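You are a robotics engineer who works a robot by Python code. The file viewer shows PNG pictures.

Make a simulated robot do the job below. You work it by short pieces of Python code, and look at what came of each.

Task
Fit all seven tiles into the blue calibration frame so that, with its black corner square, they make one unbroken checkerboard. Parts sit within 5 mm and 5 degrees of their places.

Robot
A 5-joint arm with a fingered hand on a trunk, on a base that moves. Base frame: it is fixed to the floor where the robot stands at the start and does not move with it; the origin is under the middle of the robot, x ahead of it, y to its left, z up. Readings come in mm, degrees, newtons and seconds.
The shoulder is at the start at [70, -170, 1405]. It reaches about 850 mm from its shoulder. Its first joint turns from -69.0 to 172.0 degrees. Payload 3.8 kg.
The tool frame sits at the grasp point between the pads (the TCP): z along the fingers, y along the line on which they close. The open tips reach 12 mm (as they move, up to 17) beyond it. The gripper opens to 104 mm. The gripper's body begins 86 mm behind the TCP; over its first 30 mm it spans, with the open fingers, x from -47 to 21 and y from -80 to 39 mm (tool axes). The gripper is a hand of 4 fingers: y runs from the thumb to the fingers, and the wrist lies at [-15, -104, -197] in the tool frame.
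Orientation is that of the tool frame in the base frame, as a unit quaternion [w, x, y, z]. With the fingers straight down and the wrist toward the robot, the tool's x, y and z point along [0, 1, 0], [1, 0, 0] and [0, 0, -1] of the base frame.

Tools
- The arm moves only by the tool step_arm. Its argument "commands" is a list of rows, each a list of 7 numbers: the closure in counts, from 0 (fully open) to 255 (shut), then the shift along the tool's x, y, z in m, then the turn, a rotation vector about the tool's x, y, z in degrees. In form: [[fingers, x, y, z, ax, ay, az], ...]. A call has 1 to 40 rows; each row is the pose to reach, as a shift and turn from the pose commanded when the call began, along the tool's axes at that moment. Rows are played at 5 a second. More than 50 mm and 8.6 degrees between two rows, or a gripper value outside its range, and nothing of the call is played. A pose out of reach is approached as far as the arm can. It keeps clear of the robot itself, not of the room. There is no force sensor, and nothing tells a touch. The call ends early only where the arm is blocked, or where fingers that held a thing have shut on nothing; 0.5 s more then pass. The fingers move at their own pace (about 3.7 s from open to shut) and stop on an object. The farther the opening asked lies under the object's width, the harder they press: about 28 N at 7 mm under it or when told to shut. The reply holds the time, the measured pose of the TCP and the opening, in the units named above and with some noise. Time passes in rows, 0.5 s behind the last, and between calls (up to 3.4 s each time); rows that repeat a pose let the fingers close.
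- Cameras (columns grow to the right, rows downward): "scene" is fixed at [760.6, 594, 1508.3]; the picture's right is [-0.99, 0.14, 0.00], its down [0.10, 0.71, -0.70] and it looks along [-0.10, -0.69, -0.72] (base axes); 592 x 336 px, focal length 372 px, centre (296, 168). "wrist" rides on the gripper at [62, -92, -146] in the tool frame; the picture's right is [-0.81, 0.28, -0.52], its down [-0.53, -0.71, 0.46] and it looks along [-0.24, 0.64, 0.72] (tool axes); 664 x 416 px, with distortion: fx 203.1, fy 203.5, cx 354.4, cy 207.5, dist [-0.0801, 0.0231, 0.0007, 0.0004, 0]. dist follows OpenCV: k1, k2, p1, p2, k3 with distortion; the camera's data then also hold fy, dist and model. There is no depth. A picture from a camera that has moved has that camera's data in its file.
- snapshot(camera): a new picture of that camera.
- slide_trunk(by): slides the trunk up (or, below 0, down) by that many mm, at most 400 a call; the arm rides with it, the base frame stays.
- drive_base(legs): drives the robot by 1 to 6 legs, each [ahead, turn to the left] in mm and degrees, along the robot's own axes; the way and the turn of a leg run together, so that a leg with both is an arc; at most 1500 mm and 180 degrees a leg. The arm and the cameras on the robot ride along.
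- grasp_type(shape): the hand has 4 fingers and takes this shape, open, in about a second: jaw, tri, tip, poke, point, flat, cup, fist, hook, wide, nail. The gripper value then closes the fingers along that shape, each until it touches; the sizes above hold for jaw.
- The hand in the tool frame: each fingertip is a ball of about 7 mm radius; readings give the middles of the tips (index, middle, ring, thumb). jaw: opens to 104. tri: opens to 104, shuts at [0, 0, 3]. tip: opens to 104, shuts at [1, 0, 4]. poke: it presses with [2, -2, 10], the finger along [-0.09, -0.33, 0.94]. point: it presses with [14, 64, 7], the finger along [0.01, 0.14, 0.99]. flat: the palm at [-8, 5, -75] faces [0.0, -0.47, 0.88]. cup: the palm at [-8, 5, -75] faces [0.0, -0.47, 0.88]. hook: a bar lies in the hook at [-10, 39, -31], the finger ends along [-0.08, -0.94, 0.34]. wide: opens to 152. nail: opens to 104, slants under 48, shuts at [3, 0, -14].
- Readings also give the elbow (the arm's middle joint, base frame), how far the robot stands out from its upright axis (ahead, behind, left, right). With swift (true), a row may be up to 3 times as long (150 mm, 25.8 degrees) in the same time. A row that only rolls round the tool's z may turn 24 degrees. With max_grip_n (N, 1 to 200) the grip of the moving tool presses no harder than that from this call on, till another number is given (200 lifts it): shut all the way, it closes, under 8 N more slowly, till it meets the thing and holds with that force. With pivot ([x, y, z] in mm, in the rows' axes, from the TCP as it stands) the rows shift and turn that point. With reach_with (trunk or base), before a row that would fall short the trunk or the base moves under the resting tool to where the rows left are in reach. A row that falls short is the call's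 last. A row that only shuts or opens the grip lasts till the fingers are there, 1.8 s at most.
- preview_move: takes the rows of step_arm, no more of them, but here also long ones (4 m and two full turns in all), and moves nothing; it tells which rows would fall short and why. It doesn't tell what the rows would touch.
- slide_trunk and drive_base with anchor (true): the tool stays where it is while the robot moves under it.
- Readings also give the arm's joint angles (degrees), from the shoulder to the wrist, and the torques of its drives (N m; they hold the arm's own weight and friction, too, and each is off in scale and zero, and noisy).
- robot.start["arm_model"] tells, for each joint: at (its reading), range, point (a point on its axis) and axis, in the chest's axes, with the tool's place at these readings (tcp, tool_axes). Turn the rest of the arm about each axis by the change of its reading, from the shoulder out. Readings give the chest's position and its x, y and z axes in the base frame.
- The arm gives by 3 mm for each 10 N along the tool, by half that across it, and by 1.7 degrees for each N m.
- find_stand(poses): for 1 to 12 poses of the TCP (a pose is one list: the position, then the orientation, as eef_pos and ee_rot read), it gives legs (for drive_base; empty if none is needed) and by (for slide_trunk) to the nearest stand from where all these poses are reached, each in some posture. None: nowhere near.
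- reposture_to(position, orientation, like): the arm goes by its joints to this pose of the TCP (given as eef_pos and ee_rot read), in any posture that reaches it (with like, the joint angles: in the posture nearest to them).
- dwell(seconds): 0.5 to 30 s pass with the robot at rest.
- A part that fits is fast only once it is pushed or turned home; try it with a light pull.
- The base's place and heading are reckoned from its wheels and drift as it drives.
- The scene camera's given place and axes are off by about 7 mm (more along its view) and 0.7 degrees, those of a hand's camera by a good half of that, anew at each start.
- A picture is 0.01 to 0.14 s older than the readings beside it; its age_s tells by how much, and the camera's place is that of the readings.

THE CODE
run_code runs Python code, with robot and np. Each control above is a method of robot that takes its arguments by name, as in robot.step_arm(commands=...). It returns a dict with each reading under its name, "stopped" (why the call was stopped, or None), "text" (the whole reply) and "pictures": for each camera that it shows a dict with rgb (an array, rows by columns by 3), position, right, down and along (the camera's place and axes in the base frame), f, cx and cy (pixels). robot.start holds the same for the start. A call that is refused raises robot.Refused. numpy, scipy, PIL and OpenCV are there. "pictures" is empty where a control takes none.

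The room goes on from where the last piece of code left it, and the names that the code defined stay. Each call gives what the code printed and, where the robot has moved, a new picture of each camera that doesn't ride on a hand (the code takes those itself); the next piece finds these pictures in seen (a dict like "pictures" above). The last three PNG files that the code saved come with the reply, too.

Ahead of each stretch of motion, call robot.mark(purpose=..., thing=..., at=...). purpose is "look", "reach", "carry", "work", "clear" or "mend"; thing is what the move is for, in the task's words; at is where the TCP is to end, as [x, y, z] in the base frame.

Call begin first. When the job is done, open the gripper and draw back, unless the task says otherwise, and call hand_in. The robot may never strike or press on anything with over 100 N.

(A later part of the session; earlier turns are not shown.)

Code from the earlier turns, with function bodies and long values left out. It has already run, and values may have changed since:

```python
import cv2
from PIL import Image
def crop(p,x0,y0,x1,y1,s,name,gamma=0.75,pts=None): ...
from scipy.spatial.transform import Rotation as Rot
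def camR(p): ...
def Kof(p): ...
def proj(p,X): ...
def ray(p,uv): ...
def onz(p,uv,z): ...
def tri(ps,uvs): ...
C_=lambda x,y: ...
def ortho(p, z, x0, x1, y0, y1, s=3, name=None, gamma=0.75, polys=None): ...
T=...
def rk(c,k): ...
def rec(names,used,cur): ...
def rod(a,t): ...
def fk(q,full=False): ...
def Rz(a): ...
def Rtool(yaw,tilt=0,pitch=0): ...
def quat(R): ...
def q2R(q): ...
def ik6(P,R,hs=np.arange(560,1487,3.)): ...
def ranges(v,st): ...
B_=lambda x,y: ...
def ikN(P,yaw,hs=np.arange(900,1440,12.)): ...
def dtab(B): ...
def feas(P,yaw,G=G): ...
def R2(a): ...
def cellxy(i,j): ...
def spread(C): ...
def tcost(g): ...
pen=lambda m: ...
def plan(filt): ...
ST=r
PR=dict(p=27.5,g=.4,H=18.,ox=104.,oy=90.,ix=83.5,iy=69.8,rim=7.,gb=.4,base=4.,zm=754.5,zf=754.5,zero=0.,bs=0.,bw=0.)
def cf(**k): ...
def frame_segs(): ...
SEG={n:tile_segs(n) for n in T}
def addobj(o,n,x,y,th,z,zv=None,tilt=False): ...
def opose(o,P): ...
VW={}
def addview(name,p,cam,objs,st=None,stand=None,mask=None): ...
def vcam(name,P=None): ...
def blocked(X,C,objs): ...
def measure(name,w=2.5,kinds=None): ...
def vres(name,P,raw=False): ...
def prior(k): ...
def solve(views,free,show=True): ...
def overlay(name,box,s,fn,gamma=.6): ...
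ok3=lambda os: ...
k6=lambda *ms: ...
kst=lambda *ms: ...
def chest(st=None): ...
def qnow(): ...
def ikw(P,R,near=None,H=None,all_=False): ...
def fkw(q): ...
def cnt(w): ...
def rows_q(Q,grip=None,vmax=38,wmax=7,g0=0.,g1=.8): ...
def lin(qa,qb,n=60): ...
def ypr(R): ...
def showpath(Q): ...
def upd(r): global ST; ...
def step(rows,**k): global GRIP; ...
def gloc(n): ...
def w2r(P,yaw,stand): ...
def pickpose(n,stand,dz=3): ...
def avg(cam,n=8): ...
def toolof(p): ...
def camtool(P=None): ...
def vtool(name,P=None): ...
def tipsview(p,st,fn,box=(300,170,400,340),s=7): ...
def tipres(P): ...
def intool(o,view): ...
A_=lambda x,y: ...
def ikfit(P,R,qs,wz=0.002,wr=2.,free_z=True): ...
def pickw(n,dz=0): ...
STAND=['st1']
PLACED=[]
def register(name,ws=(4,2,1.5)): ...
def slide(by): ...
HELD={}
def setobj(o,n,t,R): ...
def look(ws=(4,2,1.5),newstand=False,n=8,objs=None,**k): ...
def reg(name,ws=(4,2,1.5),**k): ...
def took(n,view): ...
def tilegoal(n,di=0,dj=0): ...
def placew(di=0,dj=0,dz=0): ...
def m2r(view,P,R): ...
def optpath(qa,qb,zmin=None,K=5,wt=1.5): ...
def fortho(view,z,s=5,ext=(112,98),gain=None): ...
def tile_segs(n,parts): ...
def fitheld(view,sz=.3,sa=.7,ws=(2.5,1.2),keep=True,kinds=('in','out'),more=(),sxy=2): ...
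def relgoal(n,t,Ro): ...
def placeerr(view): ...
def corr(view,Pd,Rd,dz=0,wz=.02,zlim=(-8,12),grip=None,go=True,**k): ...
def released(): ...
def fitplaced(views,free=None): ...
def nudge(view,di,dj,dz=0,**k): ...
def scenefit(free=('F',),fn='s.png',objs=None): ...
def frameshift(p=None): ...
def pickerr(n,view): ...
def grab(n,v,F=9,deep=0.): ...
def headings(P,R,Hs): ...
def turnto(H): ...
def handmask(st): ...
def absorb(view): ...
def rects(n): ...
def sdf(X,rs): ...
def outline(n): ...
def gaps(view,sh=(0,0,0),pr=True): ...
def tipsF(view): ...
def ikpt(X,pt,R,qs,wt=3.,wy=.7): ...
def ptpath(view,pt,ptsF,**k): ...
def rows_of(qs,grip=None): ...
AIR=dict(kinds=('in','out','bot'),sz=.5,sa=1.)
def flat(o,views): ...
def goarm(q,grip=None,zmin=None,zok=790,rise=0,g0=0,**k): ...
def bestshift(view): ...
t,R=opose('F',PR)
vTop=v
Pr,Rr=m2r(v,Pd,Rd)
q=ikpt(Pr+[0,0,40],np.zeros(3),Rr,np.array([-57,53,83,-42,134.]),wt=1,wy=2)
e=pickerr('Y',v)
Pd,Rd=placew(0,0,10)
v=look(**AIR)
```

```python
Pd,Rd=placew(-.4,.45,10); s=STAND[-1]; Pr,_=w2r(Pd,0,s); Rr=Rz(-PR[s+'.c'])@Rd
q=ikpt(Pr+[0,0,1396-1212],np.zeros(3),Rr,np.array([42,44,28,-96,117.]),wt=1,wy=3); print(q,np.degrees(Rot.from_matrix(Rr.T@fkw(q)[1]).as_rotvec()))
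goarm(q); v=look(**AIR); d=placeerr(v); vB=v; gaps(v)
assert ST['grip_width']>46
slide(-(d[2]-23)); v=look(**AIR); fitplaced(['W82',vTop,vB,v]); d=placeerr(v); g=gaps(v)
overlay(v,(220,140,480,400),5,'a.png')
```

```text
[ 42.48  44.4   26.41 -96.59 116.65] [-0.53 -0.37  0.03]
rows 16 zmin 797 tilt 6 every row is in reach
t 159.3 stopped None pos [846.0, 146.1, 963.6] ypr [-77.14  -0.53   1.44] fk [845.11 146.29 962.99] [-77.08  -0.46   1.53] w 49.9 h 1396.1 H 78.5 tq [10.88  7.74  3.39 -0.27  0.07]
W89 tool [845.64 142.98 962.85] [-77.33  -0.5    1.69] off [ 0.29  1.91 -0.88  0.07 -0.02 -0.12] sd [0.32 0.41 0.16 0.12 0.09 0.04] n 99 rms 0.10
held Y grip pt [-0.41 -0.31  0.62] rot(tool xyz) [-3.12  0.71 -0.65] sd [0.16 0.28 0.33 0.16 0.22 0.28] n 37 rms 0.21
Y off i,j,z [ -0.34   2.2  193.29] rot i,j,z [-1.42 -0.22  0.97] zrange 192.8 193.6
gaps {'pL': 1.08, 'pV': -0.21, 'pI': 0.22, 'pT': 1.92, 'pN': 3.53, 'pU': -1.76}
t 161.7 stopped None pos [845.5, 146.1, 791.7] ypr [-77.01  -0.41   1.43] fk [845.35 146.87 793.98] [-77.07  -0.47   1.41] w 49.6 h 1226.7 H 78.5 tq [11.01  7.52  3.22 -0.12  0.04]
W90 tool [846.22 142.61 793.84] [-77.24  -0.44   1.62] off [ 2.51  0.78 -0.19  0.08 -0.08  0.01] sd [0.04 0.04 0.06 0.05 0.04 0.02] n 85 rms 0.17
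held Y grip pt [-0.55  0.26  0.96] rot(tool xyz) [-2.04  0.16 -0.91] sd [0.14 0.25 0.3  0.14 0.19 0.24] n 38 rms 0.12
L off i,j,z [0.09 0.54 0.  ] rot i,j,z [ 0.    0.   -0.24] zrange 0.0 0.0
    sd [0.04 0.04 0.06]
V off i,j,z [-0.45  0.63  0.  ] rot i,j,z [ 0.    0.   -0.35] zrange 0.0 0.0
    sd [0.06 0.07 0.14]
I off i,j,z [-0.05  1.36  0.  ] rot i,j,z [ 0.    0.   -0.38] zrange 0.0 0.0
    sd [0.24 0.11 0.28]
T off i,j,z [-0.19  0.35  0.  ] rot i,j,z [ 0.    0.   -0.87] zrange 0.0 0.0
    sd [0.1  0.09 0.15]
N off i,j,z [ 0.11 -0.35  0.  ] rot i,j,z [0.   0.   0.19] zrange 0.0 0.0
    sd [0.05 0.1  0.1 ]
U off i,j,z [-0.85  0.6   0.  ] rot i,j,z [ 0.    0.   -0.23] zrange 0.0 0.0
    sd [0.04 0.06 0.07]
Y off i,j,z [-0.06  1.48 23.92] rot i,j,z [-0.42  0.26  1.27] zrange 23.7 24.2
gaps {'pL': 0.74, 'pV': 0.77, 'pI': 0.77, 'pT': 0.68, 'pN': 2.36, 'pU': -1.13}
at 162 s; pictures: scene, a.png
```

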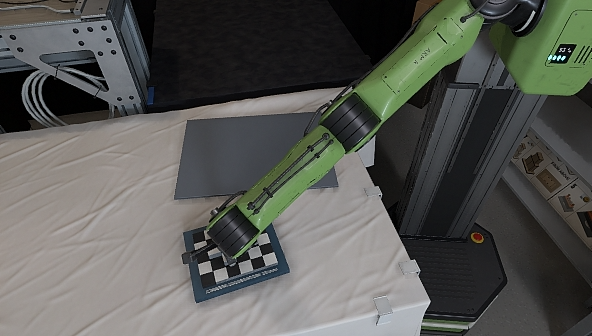

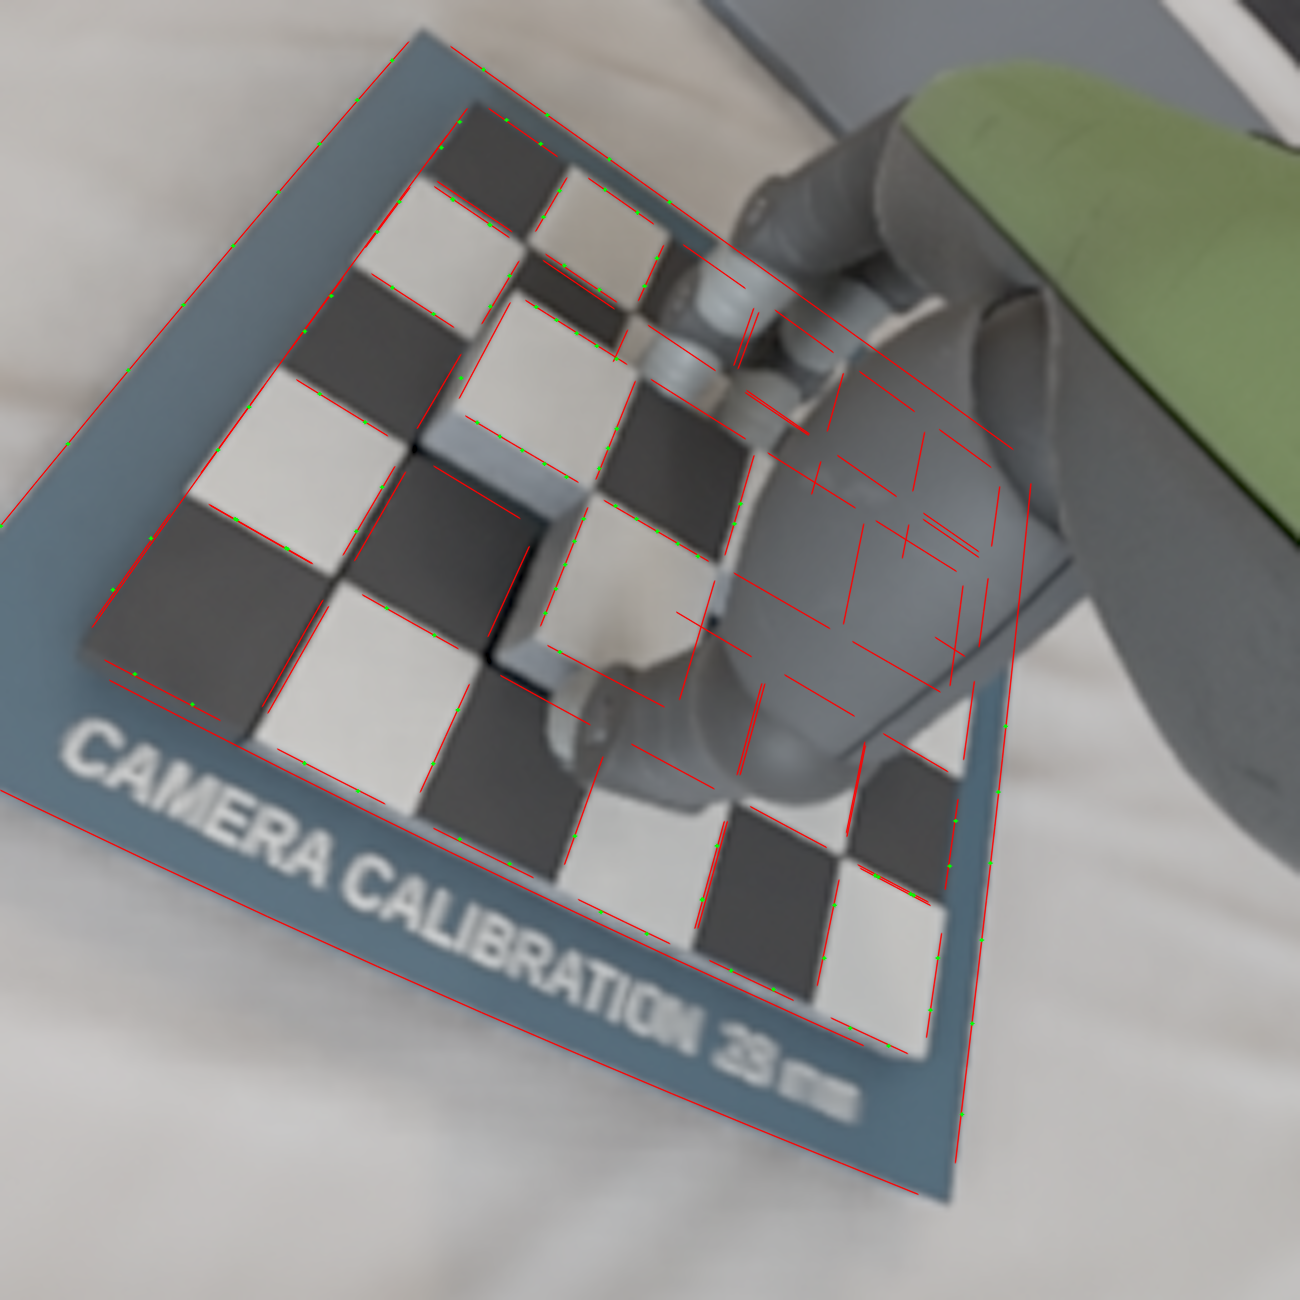

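```python
from scipy.optimize import minimize
def bestshift(view):
    r=minimize(lambda s:-min(gaps(view,s,False).values()),np.zeros(3),method='Nelder-Mead',options=dict(xatol=.02,fatol=.005,initial_simplex=np.vstack([np.zeros(3),-np.eye(3)]))); print('best shift',r.x,'gap',-r.fun); return r.x
def centre(view,dz=0,go=True):
    s=bestshift(view); n=HELD['n']; pt=HELD['t']+HELD['R']@np.r_[outline(n).mean(0),0]; p,R=vtool(view); RF=opose('F',PR)[1]
    Ro=Rz(s[2])@R@HELD['R']; Ro=Rz(np.degrees(np.arctan2(Ro[1,0]-Ro[0,1],Ro[0,0]+Ro[1,1])))
    X,Rr=m2r(view,p+R@pt+RF@[s[0],s[1],dz],Ro@HELD['R'].T); q=ikpt(X,pt,Rr,qnow(),wt=1,wy=4)
    print('dq',q-qnow(),'res',np.degrees(Rot.from_matrix(fkw(q)[1]@Rr.T).as_rotvec()))
    if go: step(rows_of([qnow(),q]))
centre(v,-2); v=look(**AIR); d=placeerr(v); g=gaps(v); bestshift(v)
overlay(v,(270,170,420,320),7,'a.png')
```

```text
best shift [-0.4  -0.85 -1.02] gap 0.5283484961786797
dq [ 0.83  0.   -1.74  0.81  0.67] res [-0.35  0.18 -0.01]
t 162.5 stopped None pos [846.3, 145.5, 789.5] ypr [-78.17  -0.38   1.88] fk [846.03 146.77 791.79] [-78.1   -0.33   1.91] w 49.6 h 1226.6 H 78.5 tq [10.87  7.26  3.26 -0.15  0.02]
W91 tool [846.83 142.39 791.63] [-78.36  -0.3    2.09] off [ 0.59  1.9   0.04  0.07 -0.12 -0.09] sd [0.04 0.04 0.06 0.05 0.04 0.02] n 87 rms 0.12
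held Y grip pt [-0.55  0.27  0.95] rot(tool xyz) [-2.    0.15 -0.93] sd [0.14 0.25 0.3  0.14 0.19 0.24] n 38 rms 0.13
Y off i,j,z [ 0.34  1.35 21.54] rot i,j,z [0.08 0.13 0.21] zrange 21.4 21.6
gaps {'pL': 0.68, 'pV': 0.29, 'pI': 1.29, 'pT': 1.61, 'pN': 2.78, 'pU': -0.25}
best shift [-0.75 -0.75  0.07] gap 0.5287803795796293
at 162 s; pictures: scene, a.png
```

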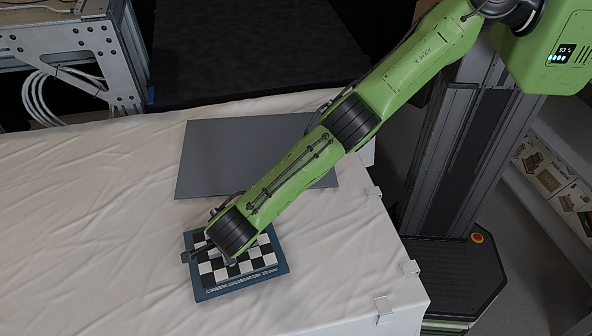

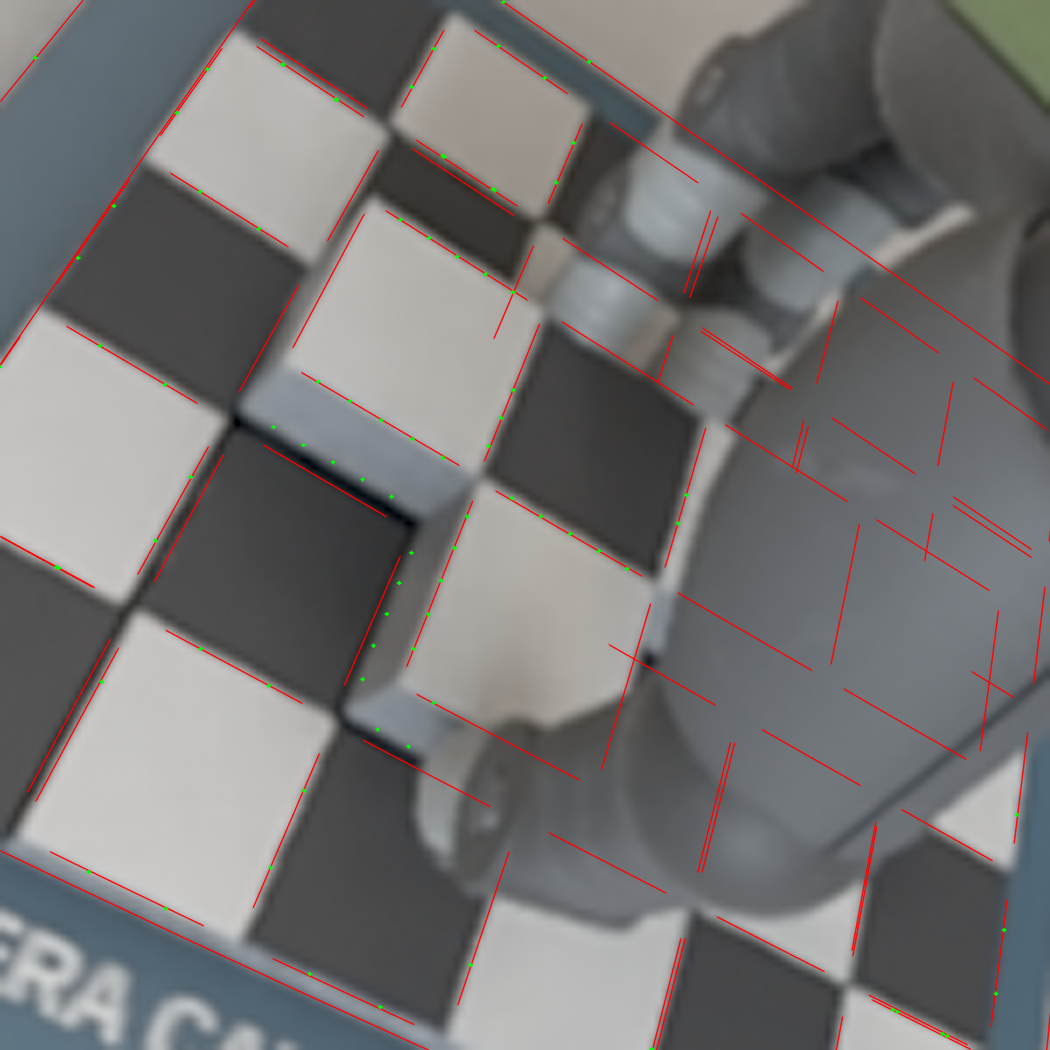

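```python
centre(v,-2.5); v=look(**AIR); d=placeerr(v); g=gaps(v); bestshift(v)
overlay(v,(270,170,420,320),7,'a.png')
```

```text
best shift [-0.75 -0.75  0.07] gap 0.5287803795796293
dq [-0.21 -0.11 -0.16  0.32  0.11] res [-0.21  0.11 -0.  ]
t 163.1 stopped None pos [844.4, 145.4, 788.6] ypr [-77.93  -0.49   1.9 ] fk [844.58 146.65 788.91] [-78.04  -0.44   1.87] w 49.6 h 1226.6 H 78.5 tq [11.27  7.62  3.69 -0.28  0.04]
W92 tool [845.73 141.76 788.73] [-78.34  -0.36   2.  ] off [ 1.2   0.85 -0.07  0.03 -0.21 -0.1 ] sd [0.03 0.03 0.06 0.05 0.04 0.02] n 88 rms 0.11
held Y grip pt [-0.55  0.26  0.93] rot(tool xyz) [-1.96  0.14 -0.9 ] sd [0.14 0.25 0.3  0.14 0.19 0.24] n 38 rms 0.12
Y off i,j,z [-0.9   0.96 18.68] rot i,j,z [0.04 0.21 0.21] zrange 18.5 18.8
gaps {'pL': 1.4, 'pV': 0.68, 'pI': 0.06, 'pT': 1.25, 'pN': 2.4, 'pU': 0.31}
best shift [ 0.38 -0.3  -0.43] gap 0.5146375329680382
at 163 s; pictures: scene, a.png
```

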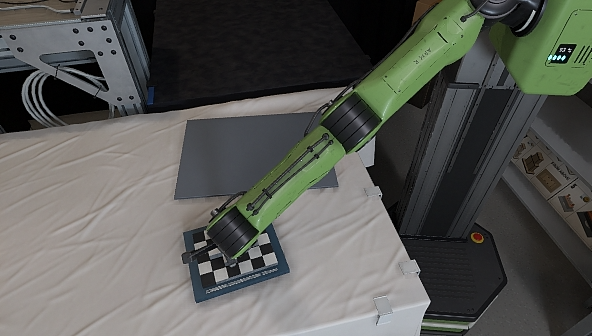

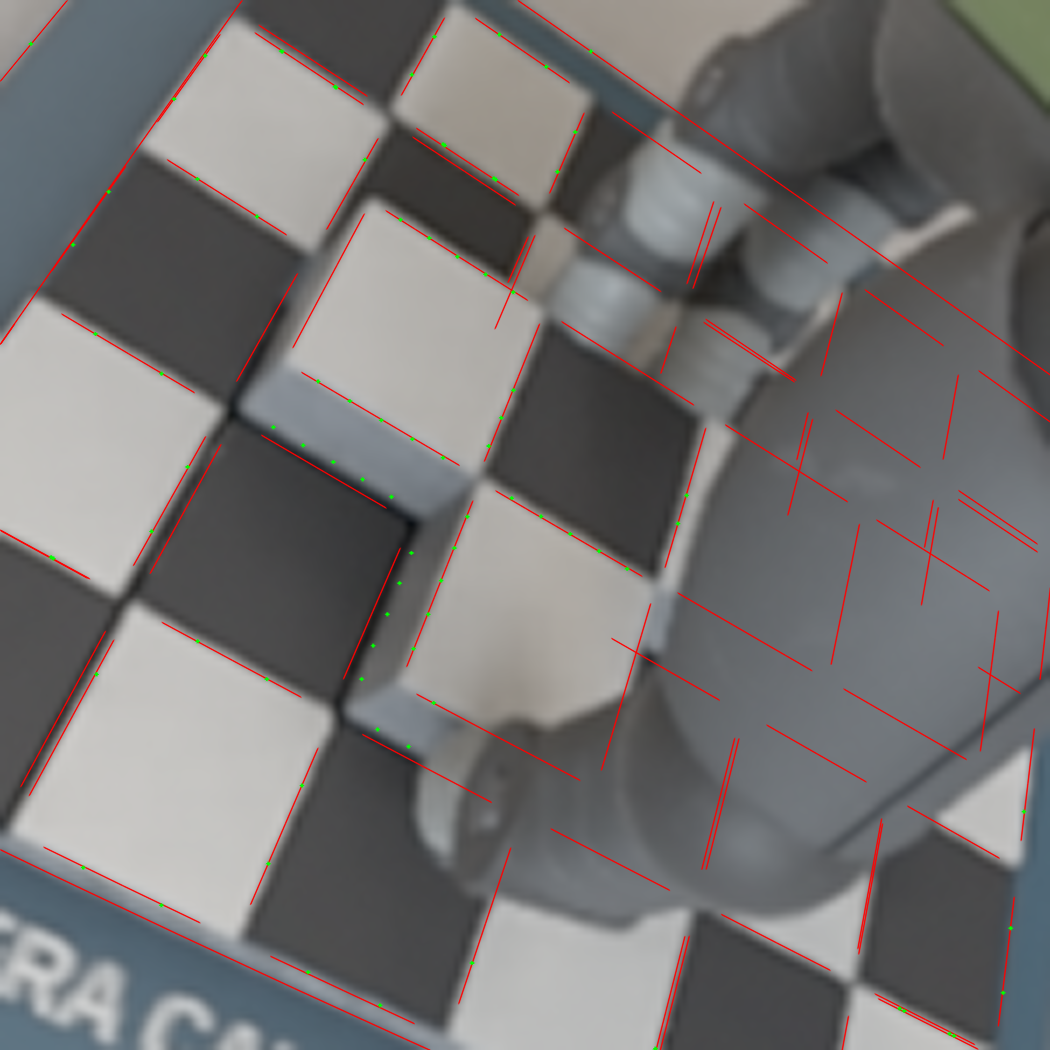

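```python
centre(v,-1.7); v=look(**AIR); d=placeerr(v); g=gaps(v)
if min(g.values())>.15:
    slide(-(d[2]-12.5)); v=look(sz=.7,sa=1.5); d=placeerr(v); g=gaps(v); print(ST['fingertips'])
overlay(v,(270,170,420,320),7,'a.png')
```

```text
best shift [ 0.38 -0.3  -0.43] gap 0.5146375329680382
dq [ 0.15 -0.04 -0.57  0.54  0.55] res [ 0.05 -0.03  0.  ]
t 164.1 stopped None pos [844.4, 145.0, 785.2] ypr [-78.64   0.08   1.95] fk [845.34 146.57 786.95] [-78.46   0.25   1.86] w 49.6 h 1226.6 H 78.5 tq [11.5   7.75  3.07 -0.22  0.03]
W93 tool [845.95 141.79 786.87] [-78.77   0.18   1.97] off [ 0.93  1.35  0.38  0.07 -0.05  0.02] sd [0.03 0.03 0.06 0.05 0.04 0.02] n 87 rms 0.14
held Y grip pt [-0.2  -0.2   0.69] rot(tool xyz) [-1.97  0.86  0.32] sd [0.14 0.25 0.3  0.14 0.19 0.24] n 38 rms 0.19
Y off i,j,z [-0.2   1.61 16.89] rot i,j,z [-0.01 -1.03 -1.46] zrange 16.1 17.6
gaps {'pL': 0.72, 'pV': -1.38, 'pI': 0.49, 'pT': 3.27, 'pN': 2.34, 'pU': -0.6}
at 164 s; pictures: scene, a.png
```

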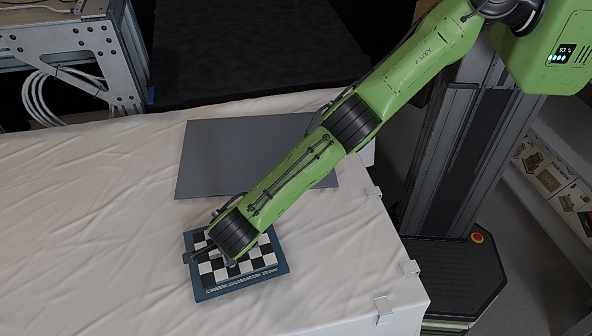

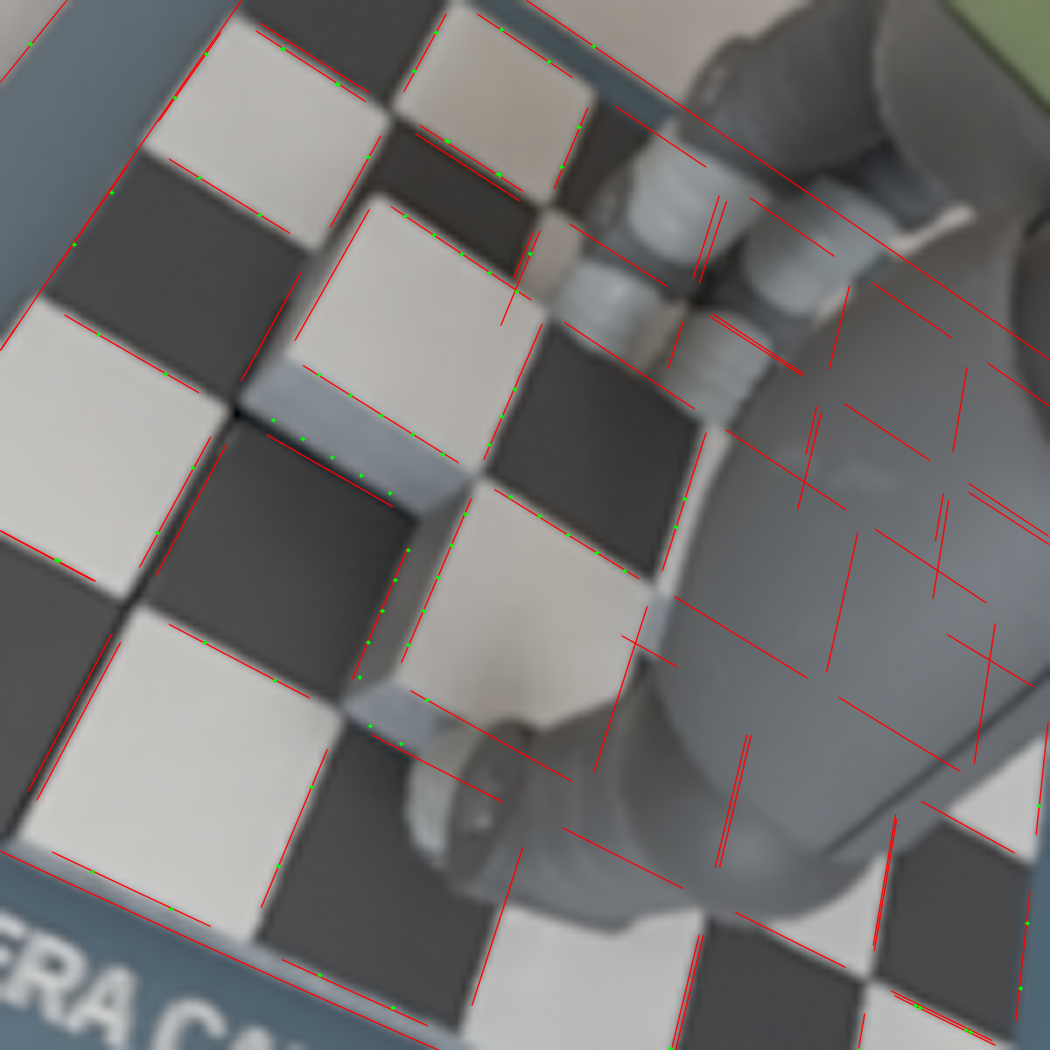

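```python
centre(v,0); v=look(**AIR); d=placeerr(v); g=gaps(v)
if min(g.values())>.05:
    slide(-(d[2]-13)); v=look(sz=.7,sa=1.5); d=placeerr(v); g=gaps(v); print(ST['fingertips'])
overlay(v,(270,170,420,320),7,'a.png')
```

```text
best shift [-0.13 -1.12  1.88] gap 0.5417630112782117
dq [ 0.03  0.14 -0.18  0.3  -2.33] res [-0.07  0.04 -0.  ]
t 164.8 stopped None pos [844.2, 144.8, 784.9] ypr [-76.2   -1.04   1.86] fk [845.19 146.3  786.91] [-76.33  -0.94   1.89] w 49.6 h 1226.6 H 78.5 tq [11.23  7.89  3.58 -0.27 -0.03]
W94 tool [845.67 141.53 786.62] [-76.59  -0.97   2.04] off [ 1.08  0.82 -0.41  0.07 -0.16 -0.01] sd [0.03 0.03 0.05 0.05 0.03 0.02] n 89 rms 0.11
held Y grip pt [-0.4  -0.13  0.78] rot(tool xyz) [-2.    0.9   0.04] sd [0.14 0.27 0.3  0.14 0.19 0.25] n 37 rms 0.15
Y off i,j,z [-0.7   1.   16.72] rot i,j,z [0.04 0.07 1.01] zrange 16.7 16.8
gaps {'pL': 1.46, 'pV': 1.1, 'pI': 0.16, 'pT': 0.51, 'pN': 2.04, 'pU': -0.42}
at 165 s; pictures: scene, a.png
```

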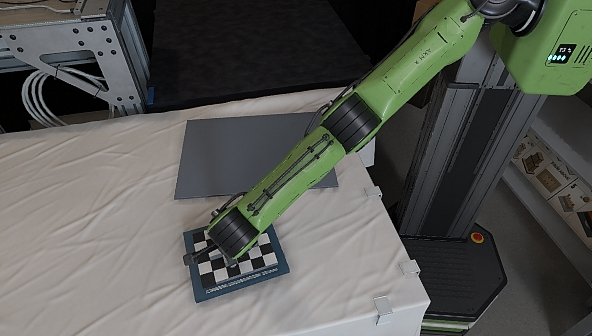

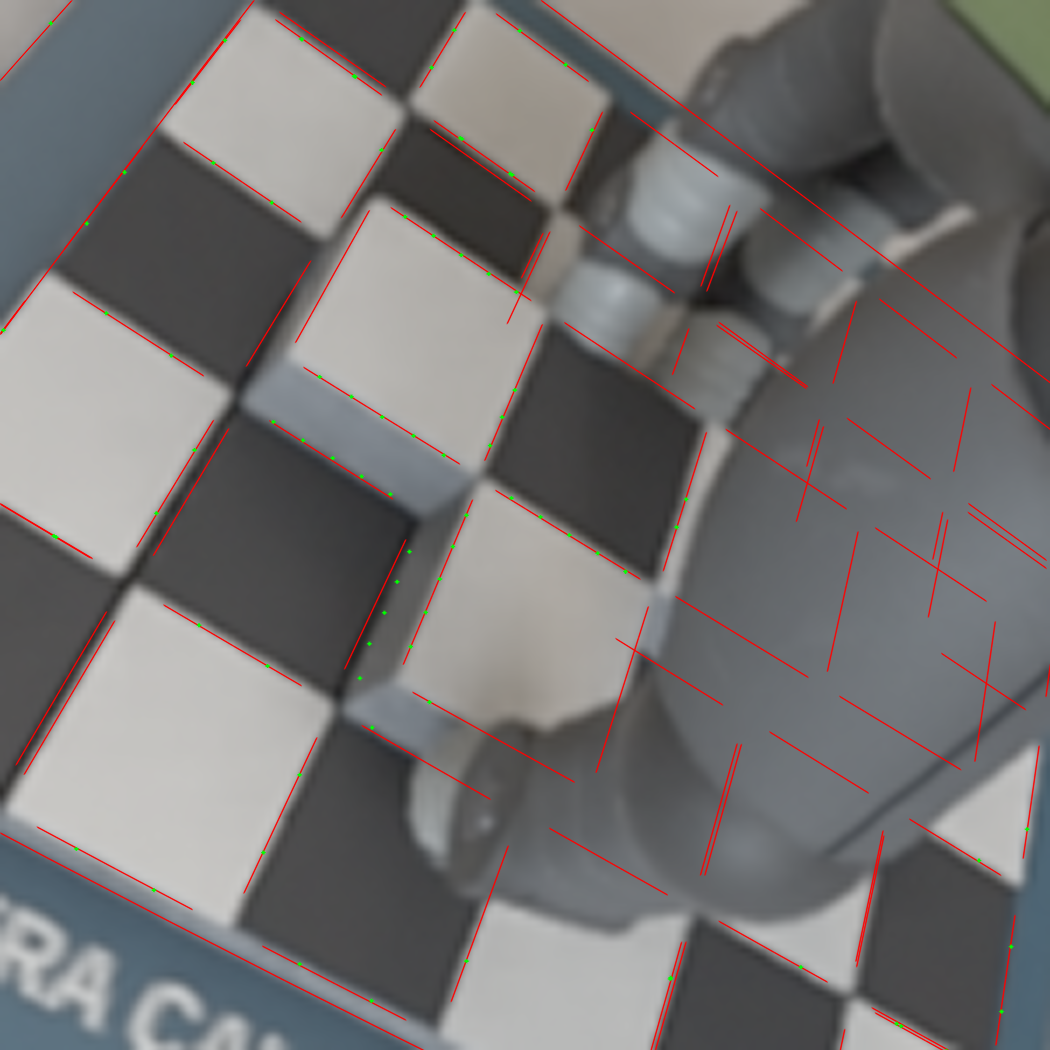

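```python
def shiftheld(view,s,dz=0):
    n=HELD['n']; pt=HELD['t']+HELD['R']@np.r_[np.mean(T[n]['c'],0)*28,0]; p,R=vtool(view); RF=opose('F',PR)[1]
    Ro=Rz(s[2])@R@HELD['R']; Ro=Rz(np.degrees(np.arctan2(Ro[1,0]-Ro[0,1],Ro[0,0]+Ro[1,1])))
    X,Rr=m2r(view,p+R@pt+RF@[s[0],s[1],dz],Ro@HELD['R'].T); q=ikpt(X,pt,Rr,qnow(),wt=1,wy=4); step(rows_of([qnow(),q]))
shiftheld(v,(.15,-.95,-.95)); v=look(**AIR); d=placeerr(v); g=gaps(v)
if min(g.values())>.05:
    slide(-(d[2]-13)); v=look(sz=.7,sa=1.5); d=placeerr(v); g=gaps(v); print(ST['fingertips'])
overlay(v,(270,170,420,320),7,'a.png')
```

```text
t 165.5 stopped None pos [846.0, 144.1, 786.2] ypr [-77.35  -1.03   2.19] fk [845.55 146.09 786.96] [-77.31  -0.91   2.31] w 49.6 h 1226.6 H 78.5 tq [11.48  8.3   3.22 -0.32 -0.01]
W95 tool [846.18 140.73 786.61] [-77.65  -0.95   2.38] off [ 1.05  2.15 -0.55  0.09 -0.08  0.03] sd [0.03 0.03 0.05 0.05 0.03 0.02] n 91 rms 0.13
held Y grip pt [-0.43 -0.09  0.85] rot(tool xyz) [-2.02  0.91  0.03] sd [0.14 0.28 0.31 0.14 0.2  0.25] n 37 rms 0.21
Y off i,j,z [-0.55  0.33 16.59] rot i,j,z [ 0.36  0.04 -0.05] zrange 16.5 16.7
gaps {'pL': 0.64, 'pV': 1.16, 'pI': 0.44, 'pT': 0.87, 'pN': 1.67, 'pU': 0.6}
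t 166.3 stopped None pos [845.0, 142.9, 783.3] ypr [-77.35  -1.03   2.19] fk [846.41 143.8  783.08] [-77.4   -1.05   2.19] w 49.6 h 1222.4 H 78.5 tq [11.45  7.05  3.3  -0.28  0.06]
W96 tool [846.8  139.96 783.63] [-77.66  -0.98   2.39] off [ 0.76  1.95 -0.01  0.1  -0.11 -0.02] sd [0.03 0.03 0.05 0.05 0.03 0.02] n 90 rms 0.15
held Y grip pt [-0.61 -0.34  0.44] rot(tool xyz) [-1.9   0.83 -1.43] sd [0.18 0.47 0.46 0.15 0.25 0.39] n 25 rms 0.11
Y off i,j,z [-0.1  -0.5  14.02] rot i,j,z [0.5  0.12 1.39] zrange 13.9 14.2
gaps {'pL': 0.5, 'pV': 2.83, 'pI': 0.73, 'pT': -1.35, 'pN': 0.31, 'pU': 0.42}
[[9.5, 31.2, 3.8], [-8.1, 32.1, 3.9], [-25.5, -4.3, -66.1], [-0.3, -34.6, 3.0]]
at 166 s; pictures: scene, a.png
```

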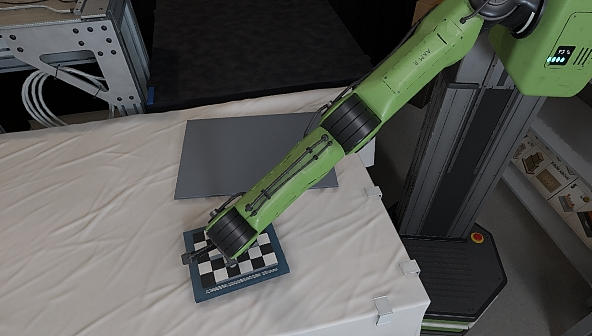

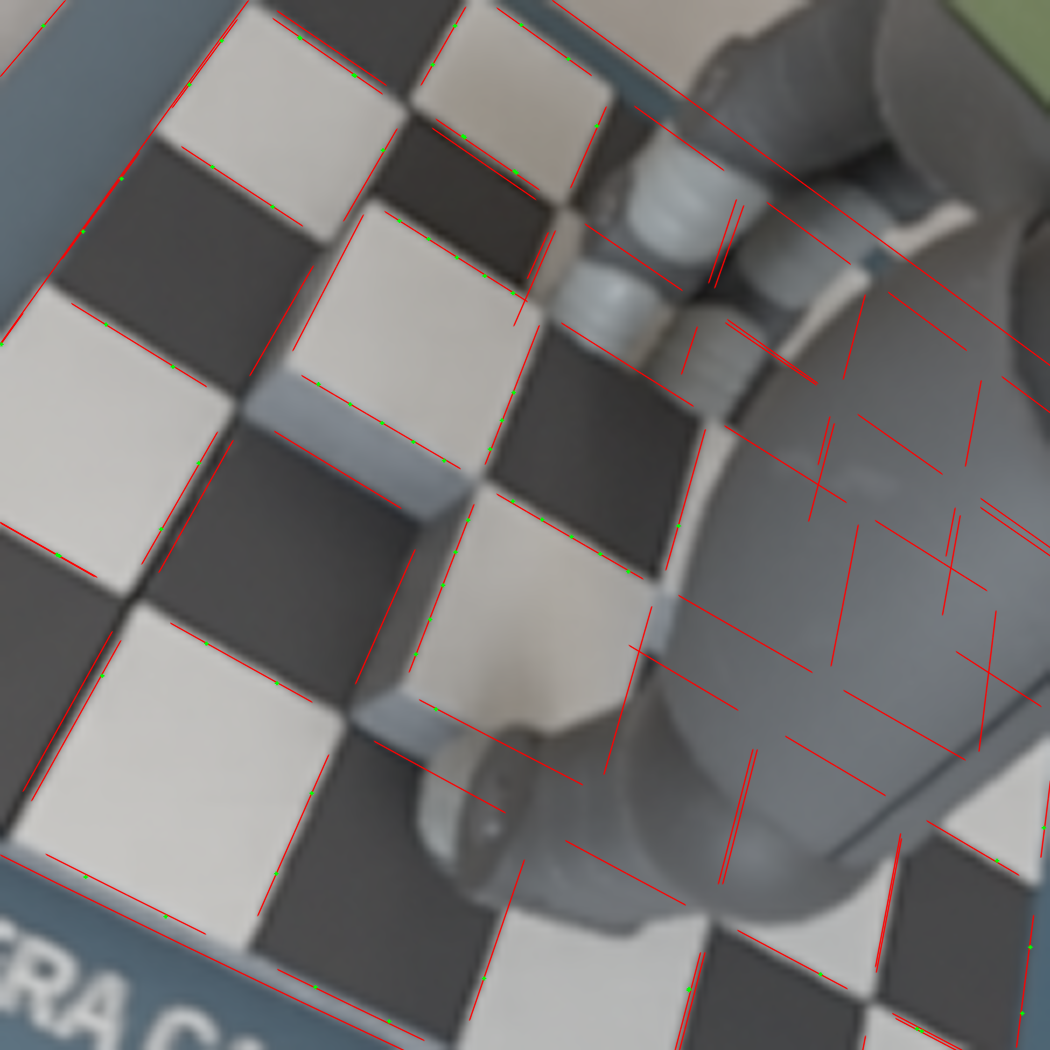

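```python
print(tipsF(v))
slide(-2.5); v=look(sz=.7,sa=1.5); d=placeerr(v); g=gaps(v); print(tipsF(v))
p,R=vtool(v); tl=np.degrees(np.arccos((R@HELD['R'])[2,2]))
if d[2]<13.3 and tl<1.5:
    robot.mark(purpose='clear',thing='Y-shaped tile',at=[845,143,782])
    step([[cnt(62),0,0,0,0,0,0]]); print(ST['fingertips']); released(); v=look(objs=['F']+PLACED[:-1]); VW[v]['objs'].append('pY'); d=flat('pY',[v]); print(tipsF(v))
overlay(v,(240,150,440,350),6,'a.png')
```

```text
[[ 20.96 -17.81  25.23]
 [  3.36 -18.7   25.4 ]
 [-12.82  14.75  97.14]
 [ 11.23  47.9   28.94]]
t 166.9 stopped None pos [845.6, 142.1, 780.5] ypr [-77.35  -0.9    2.29] fk [845.4  142.55 781.15] [-77.39  -0.81   2.31] w 49.6 h 1222.3 H 78.5 tq [10.07  6.48  2.84 -0.21  0.03]
W97 tool [846.34 139.78 782.01] [-77.66  -0.78   2.49] off [ 0.94  2.32 -0.85  0.15 -0.14 -0.02] sd [0.03 0.03 0.05 0.05 0.03 0.02] n 90 rms 0.11
held Y grip pt [-0.46 -0.46  0.26] rot(tool xyz) [-1.95  0.74 -1.56] sd [0.18 0.47 0.46 0.15 0.26 0.39] n 25 rms 0.11
Y off i,j,z [-0.37 -0.47 12.56] rot i,j,z [0.55 0.01 1.53] zrange 12.5 12.8
gaps {'pL': 0.61, 'pV': 2.86, 'pI': 0.44, 'pT': -1.45, 'pN': 0.27, 'pU': 0.56}
[[ 20.49 -17.88  23.59]
 [  2.89 -18.77  23.7 ]
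 [-13.53  14.56  95.44]
 [ 10.75  47.82  27.38]]
t 168.2 stopped None pos [845.1, 142.6, 780.6] ypr [-77.24  -0.9    2.29] fk [845.25 142.62 781.43] [-77.33  -0.83   2.17] w 63.8 h 1222.2 H 78.5 tq [ 9.91  6.6   2.53 -0.11 -0.03]
[[9.1, 40.5, 4.4], [-9.2, 39.3, 3.9], [-25.3, -7.1, -56.7], [-0.4, -39.4, 3.2]]
W98 tool [845.85 140.23 782.02] [-77.57  -0.86   2.33] off [ 1.57  2.03  0.97 -0.01 -0.04  0.05] sd [0.03 0.03 0.05 0.05 0.04 0.02] n 101 rms 0.15
Y off i,j,z [-0.37  1.03 -0.1 ] rot i,j,z [ 0.18 -0.02  0.09] zrange -0.1 -0.0
   6dof sd [0.13 0.4  0.39 0.12 0.22 0.37]
[[ 19.75 -26.6   22.7 ]
 [  1.46 -25.45  23.53]
 [-13.76  18.43  86.2 ]
 [ 10.21  53.17  27.29]]
at 168 s; pictures: scene, a.png
```

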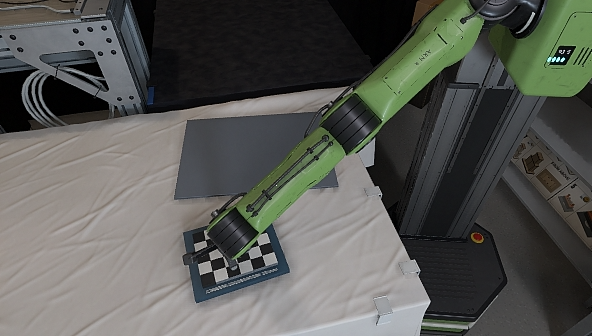

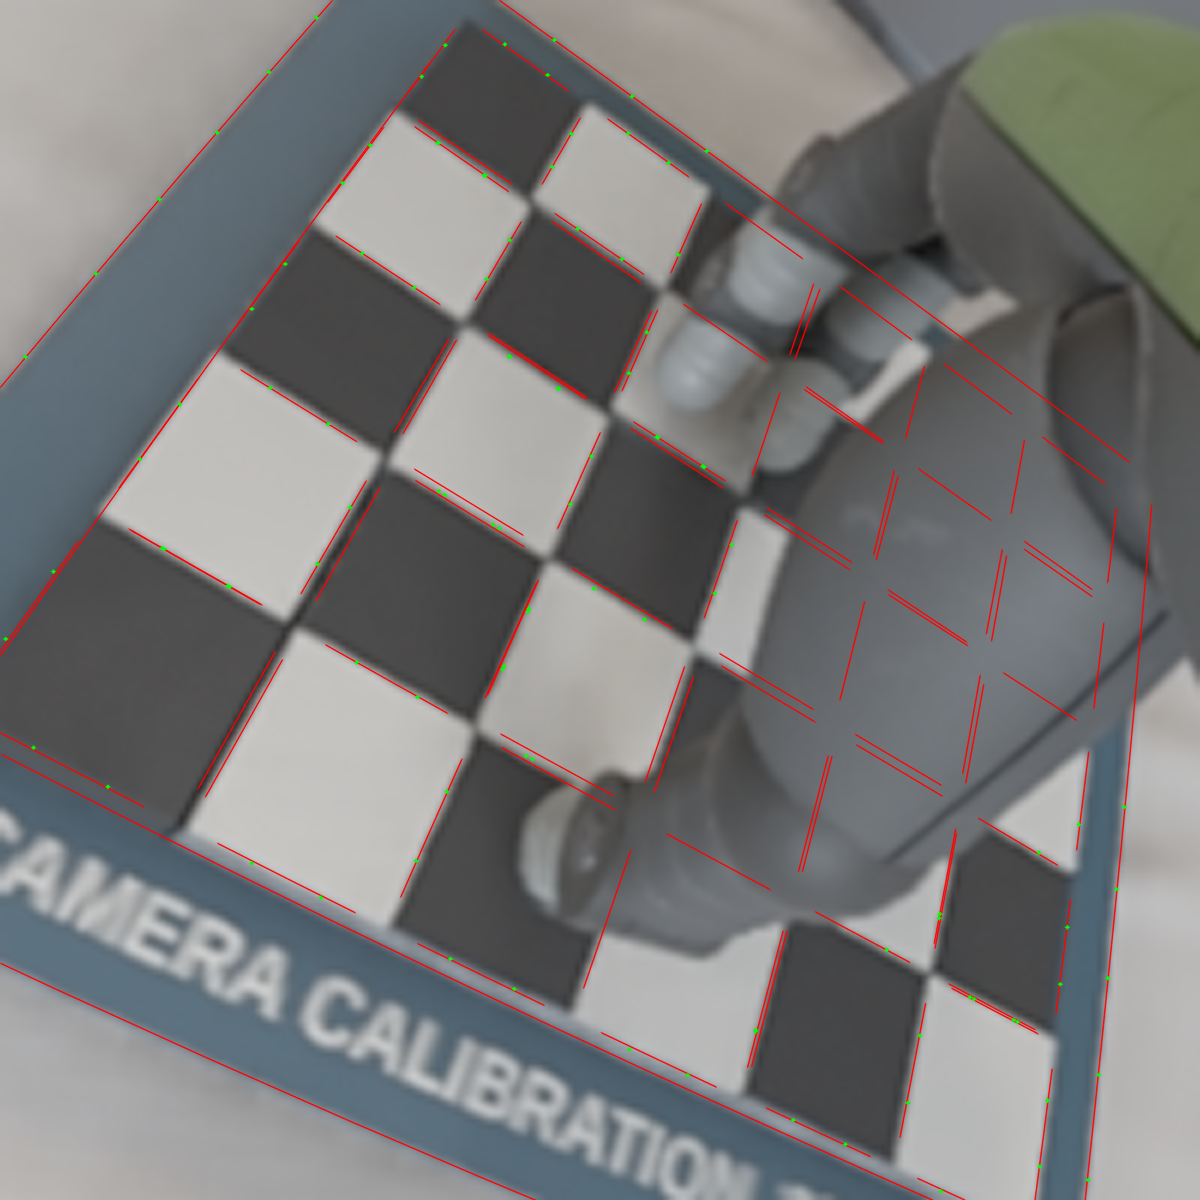

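```python
qe=np.array([15,38,75,-95,120.]); pe=fkw(qe)[0]+[0,0,150]; print(pe,ypr(fkw(qe)[1]))
robot.mark(purpose='clear',thing='calibration frame',at=[float(x) for x in pe])
slide(150); v=look(); vEnd=v
assert pe[2]>880
goarm(qe,0.,zok=870,wt=.2)
addview('Sz',avg('scene',12),'s',['F']+PLACED); fitplaced([vEnd,'Sz'])
for o in PLACED: flat(o,[vEnd,'Sz'])
crop(VW['Sz']['p'],175,200,295,310,8,'a.png'); crop(VW[vEnd]['p'],200,170,440,416,4,'b.png')
```

```text
[771.95 237.96 921.5 ] [-48.69  16.42   3.91]
t 170.5 stopped None pos [845.3, 143.6, 928.5] ypr [-77.46  -1.14   2.2 ] fk [845.7  143.83 929.65] [-77.36  -1.     2.26] w 62.9 h 1369.8 H 78.5 tq [11.63  7.92  3.28 -0.26 -0.01]
W99 tool [845.8  140.23 929.61] [-77.69  -1.05   2.36] off [-0.6   1.61 -0.5   0.05 -0.04 -0.08] sd [0.23 0.21 0.13 0.07 0.08 0.03] n 153 rms 0.19
rows 8 zmin 919 tilt 17 every row is in reach
t 172.4 stopped None pos [771.5, 238.2, 919.5] ypr [-48.51  16.31   3.81] fk [771.83 237.78 919.09] [-48.54  16.35   3.87] w 98.2 h 1369.8 H 78.5 tq [9.72 7.4  2.96 0.06 0.03]
L off i,j,z [0.02 0.68 0.  ] rot i,j,z [ 0.    0.   -0.34] zrange 0.0 0.0
    sd [0.08 0.08 0.11]
V off i,j,z [-0.32  0.64  0.  ] rot i,j,z [ 0.    0.   -0.19] zrange 0.0 0.0
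    sd [0.09 0.08 0.19]
I off i,j,z [0.69 1.05 0.  ] rot i,j,z [0.   0.   0.14] zrange 0.0 0.0
    sd [0.19 0.15 0.24]
T off i,j,z [-0.29 -0.12  0.  ] rot i,j,z [ 0.    0.   -0.29] zrange 0.0 0.0
    sd [0.11 0.08 0.18]
N off i,j,z [ 0.01 -0.44  0.  ] rot i,j,z [0.   0.   0.22] zrange 0.0 0.0
    sd [0.08 0.14 0.16]
U off i,j,z [-0.7   0.45  0.  ] rot i,j,z [ 0.    0.   -0.24] zrange 0.0 0.0
    sd [0.07 0.09 0.12]
Y off i,j,z [-0.25  1.12  0.  ] rot i,j,z [0.   0.   0.09] zrange 0.0 0.0
    sd [0.07 0.12 0.12]
L off i,j,z [-1.16  0.73  1.05] rot i,j,z [-0.45  4.47 -0.35] zrange 0.2 2.9
   6dof sd [0.12 0.15 0.32 0.08 0.47 0.2 ]
V off i,j,z [-0.36  0.58  0.09] rot i,j,z [-0.37  0.17 -0.08] zrange 0.0 0.2
   6dof sd [0.09 0.12 0.2  0.16 0.29 0.38]
I off i,j,z [1.3  1.53 3.07] rot i,j,z [-2.75  1.77  1.24] zrange 1.7 4.4
   6dof sd [0.31 0.42 0.55 0.19 0.8  0.27]
T off i,j,z [-0.09  0.16  0.32] rot i,j,z [ 0.2 -0.2 -0.3] zrange 0.2 0.4
   6dof sd [0.15 0.19 0.27 0.18 0.35 0.22]
N off i,j,z [-0.57 -0.17  1.02] rot i,j,z [-0.57  2.87 -0.83] zrange -1.1 2.8
   6dof sd [0.06 0.21 0.37 0.16 0.26 0.35]
U off i,j,z [-1.03 -0.05 -0.13] rot i,j,z [-1.97  0.9  -0.41] zrange -0.9 0.9
   6dof sd [0.07 0.09 0.18 0.1  0.24 0.23]
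Y off i,j,z [-0.21  1.04 -0.11] rot i,j,z [-0.12 -0.15  0.14] zrange -0.2 0.0
   6dof sd [0.1  0.14 0.25 0.11 0.24 0.26]
at 172 s; pictures: scene, a.png, b.png
```

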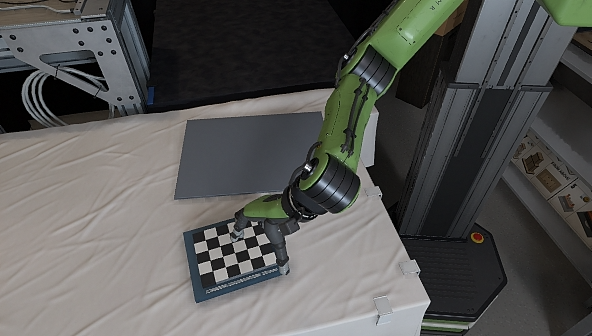

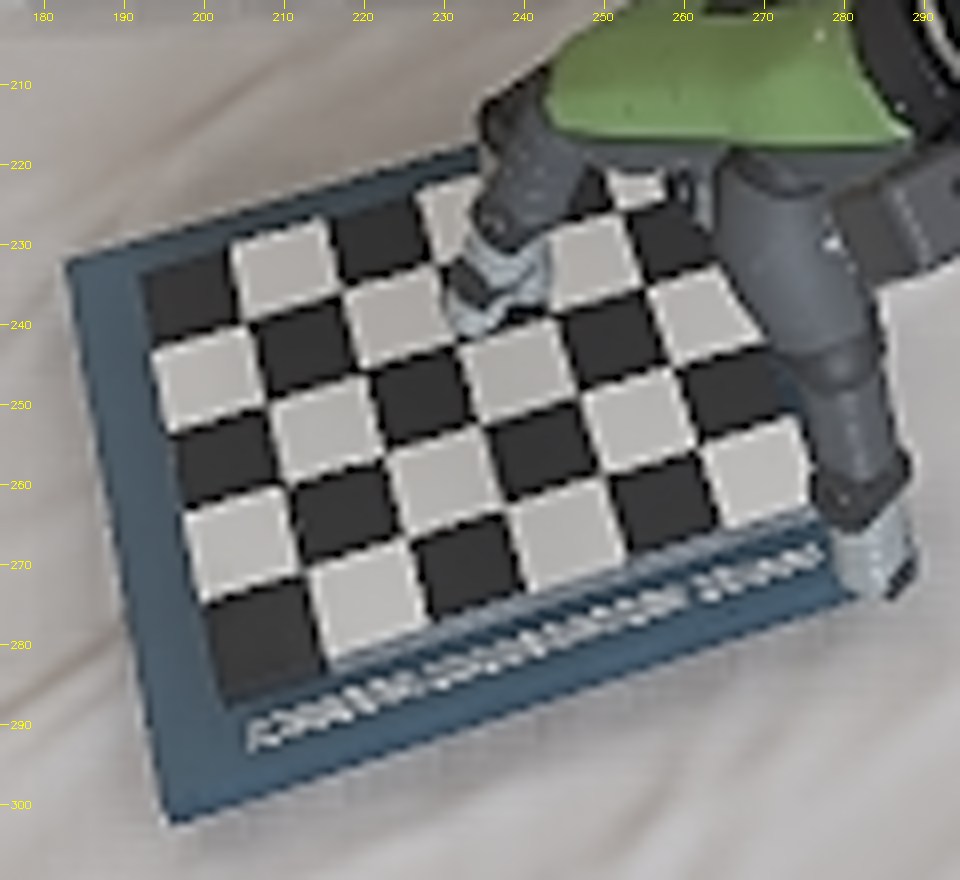

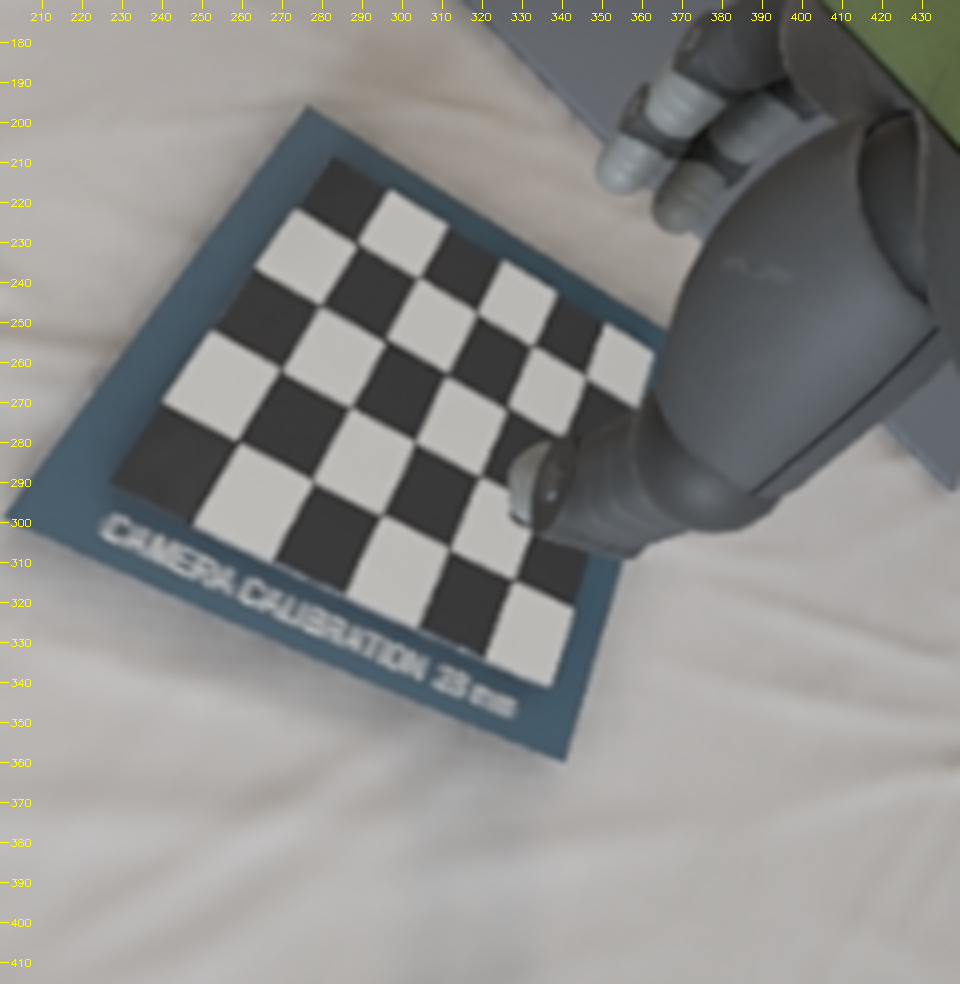

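```python
v=look()
m=np.zeros((336,592),np.uint8); cv2.fillPoly(m,[np.array([(228,243),(230,225),(232,205),(300,190),(300,280),(276,277),(270,245),(260,228),(246,226),(244,240)])],1); VW['Sz']['mask']=m
for n in 'UIVYNLT': SEG[n+'h']=[s for s in tile_segs(n,[-.3,0,.3]) if s['pol']==-1]
for o in PLACED: flat(o,[vEnd,v,'W98','Sz'])
Image.fromarray(np.hstack([fortho(n,16,3) for n in(vEnd,v)])).save('a.png')
frameshift()
```

```text
W100 tool [773.61 234.26 919.8 ] [-48.98  16.4    4.11] off [ 1.29  0.46 -0.3   0.14 -0.04 -0.04] sd [0.29 0.46 0.57 0.13 0.12 0.07] n 72 rms 0.07
L off i,j,z [ 0.15  0.56 -0.09] rot i,j,z [ 0.05 -0.11 -0.23] zrange -0.2 -0.0
   6dof sd [0.18 0.11 0.2  0.06 0.66 0.13]
V off i,j,z [-0.24  0.68  0.3 ] rot i,j,z [-0.26 -0.15 -0.04] zrange 0.2 0.4
   6dof sd [0.13 0.14 0.23 0.21 0.43 0.3 ]
I off i,j,z [0.95 1.66 0.8 ] rot i,j,z [ 0.43 -0.74 -0.71] zrange 0.6 1.0
   6dof sd [1.79 1.6  1.9  1.73 3.04 1.31]
T off i,j,z [-0.2   0.12  0.11] rot i,j,z [ 0.29 -0.15 -0.35] zrange 0.0 0.2
   6dof sd [0.35 0.48 0.74 0.32 0.66 0.44]
N off i,j,z [ 0.08 -0.39 -0.03] rot i,j,z [ 0.07  0.23 -0.17] zrange -0.2 0.1
   6dof sd [0.12 0.24 0.43 0.24 0.28 0.53]
U off i,j,z [-0.69  0.08  0.48] rot i,j,z [-2.54  0.07 -0.17] zrange -0.0 1.3
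   6dof sd [0.07 0.15 0.15 0.09 0.23 0.49]
Y off i,j,z [-0.27  1.14 -0.05] rot i,j,z [ 0.27 -0.16  0.16] zrange -0.2 0.1
   6dof sd [0.09 0.17 0.29 0.11 0.23 0.23]
frame shift {'-i': -7.74, '+i': 0.01, '+jL': 0.01, '+jR': 0.01, '-j': -0.32}
at 172 s; pictures: a.png
```

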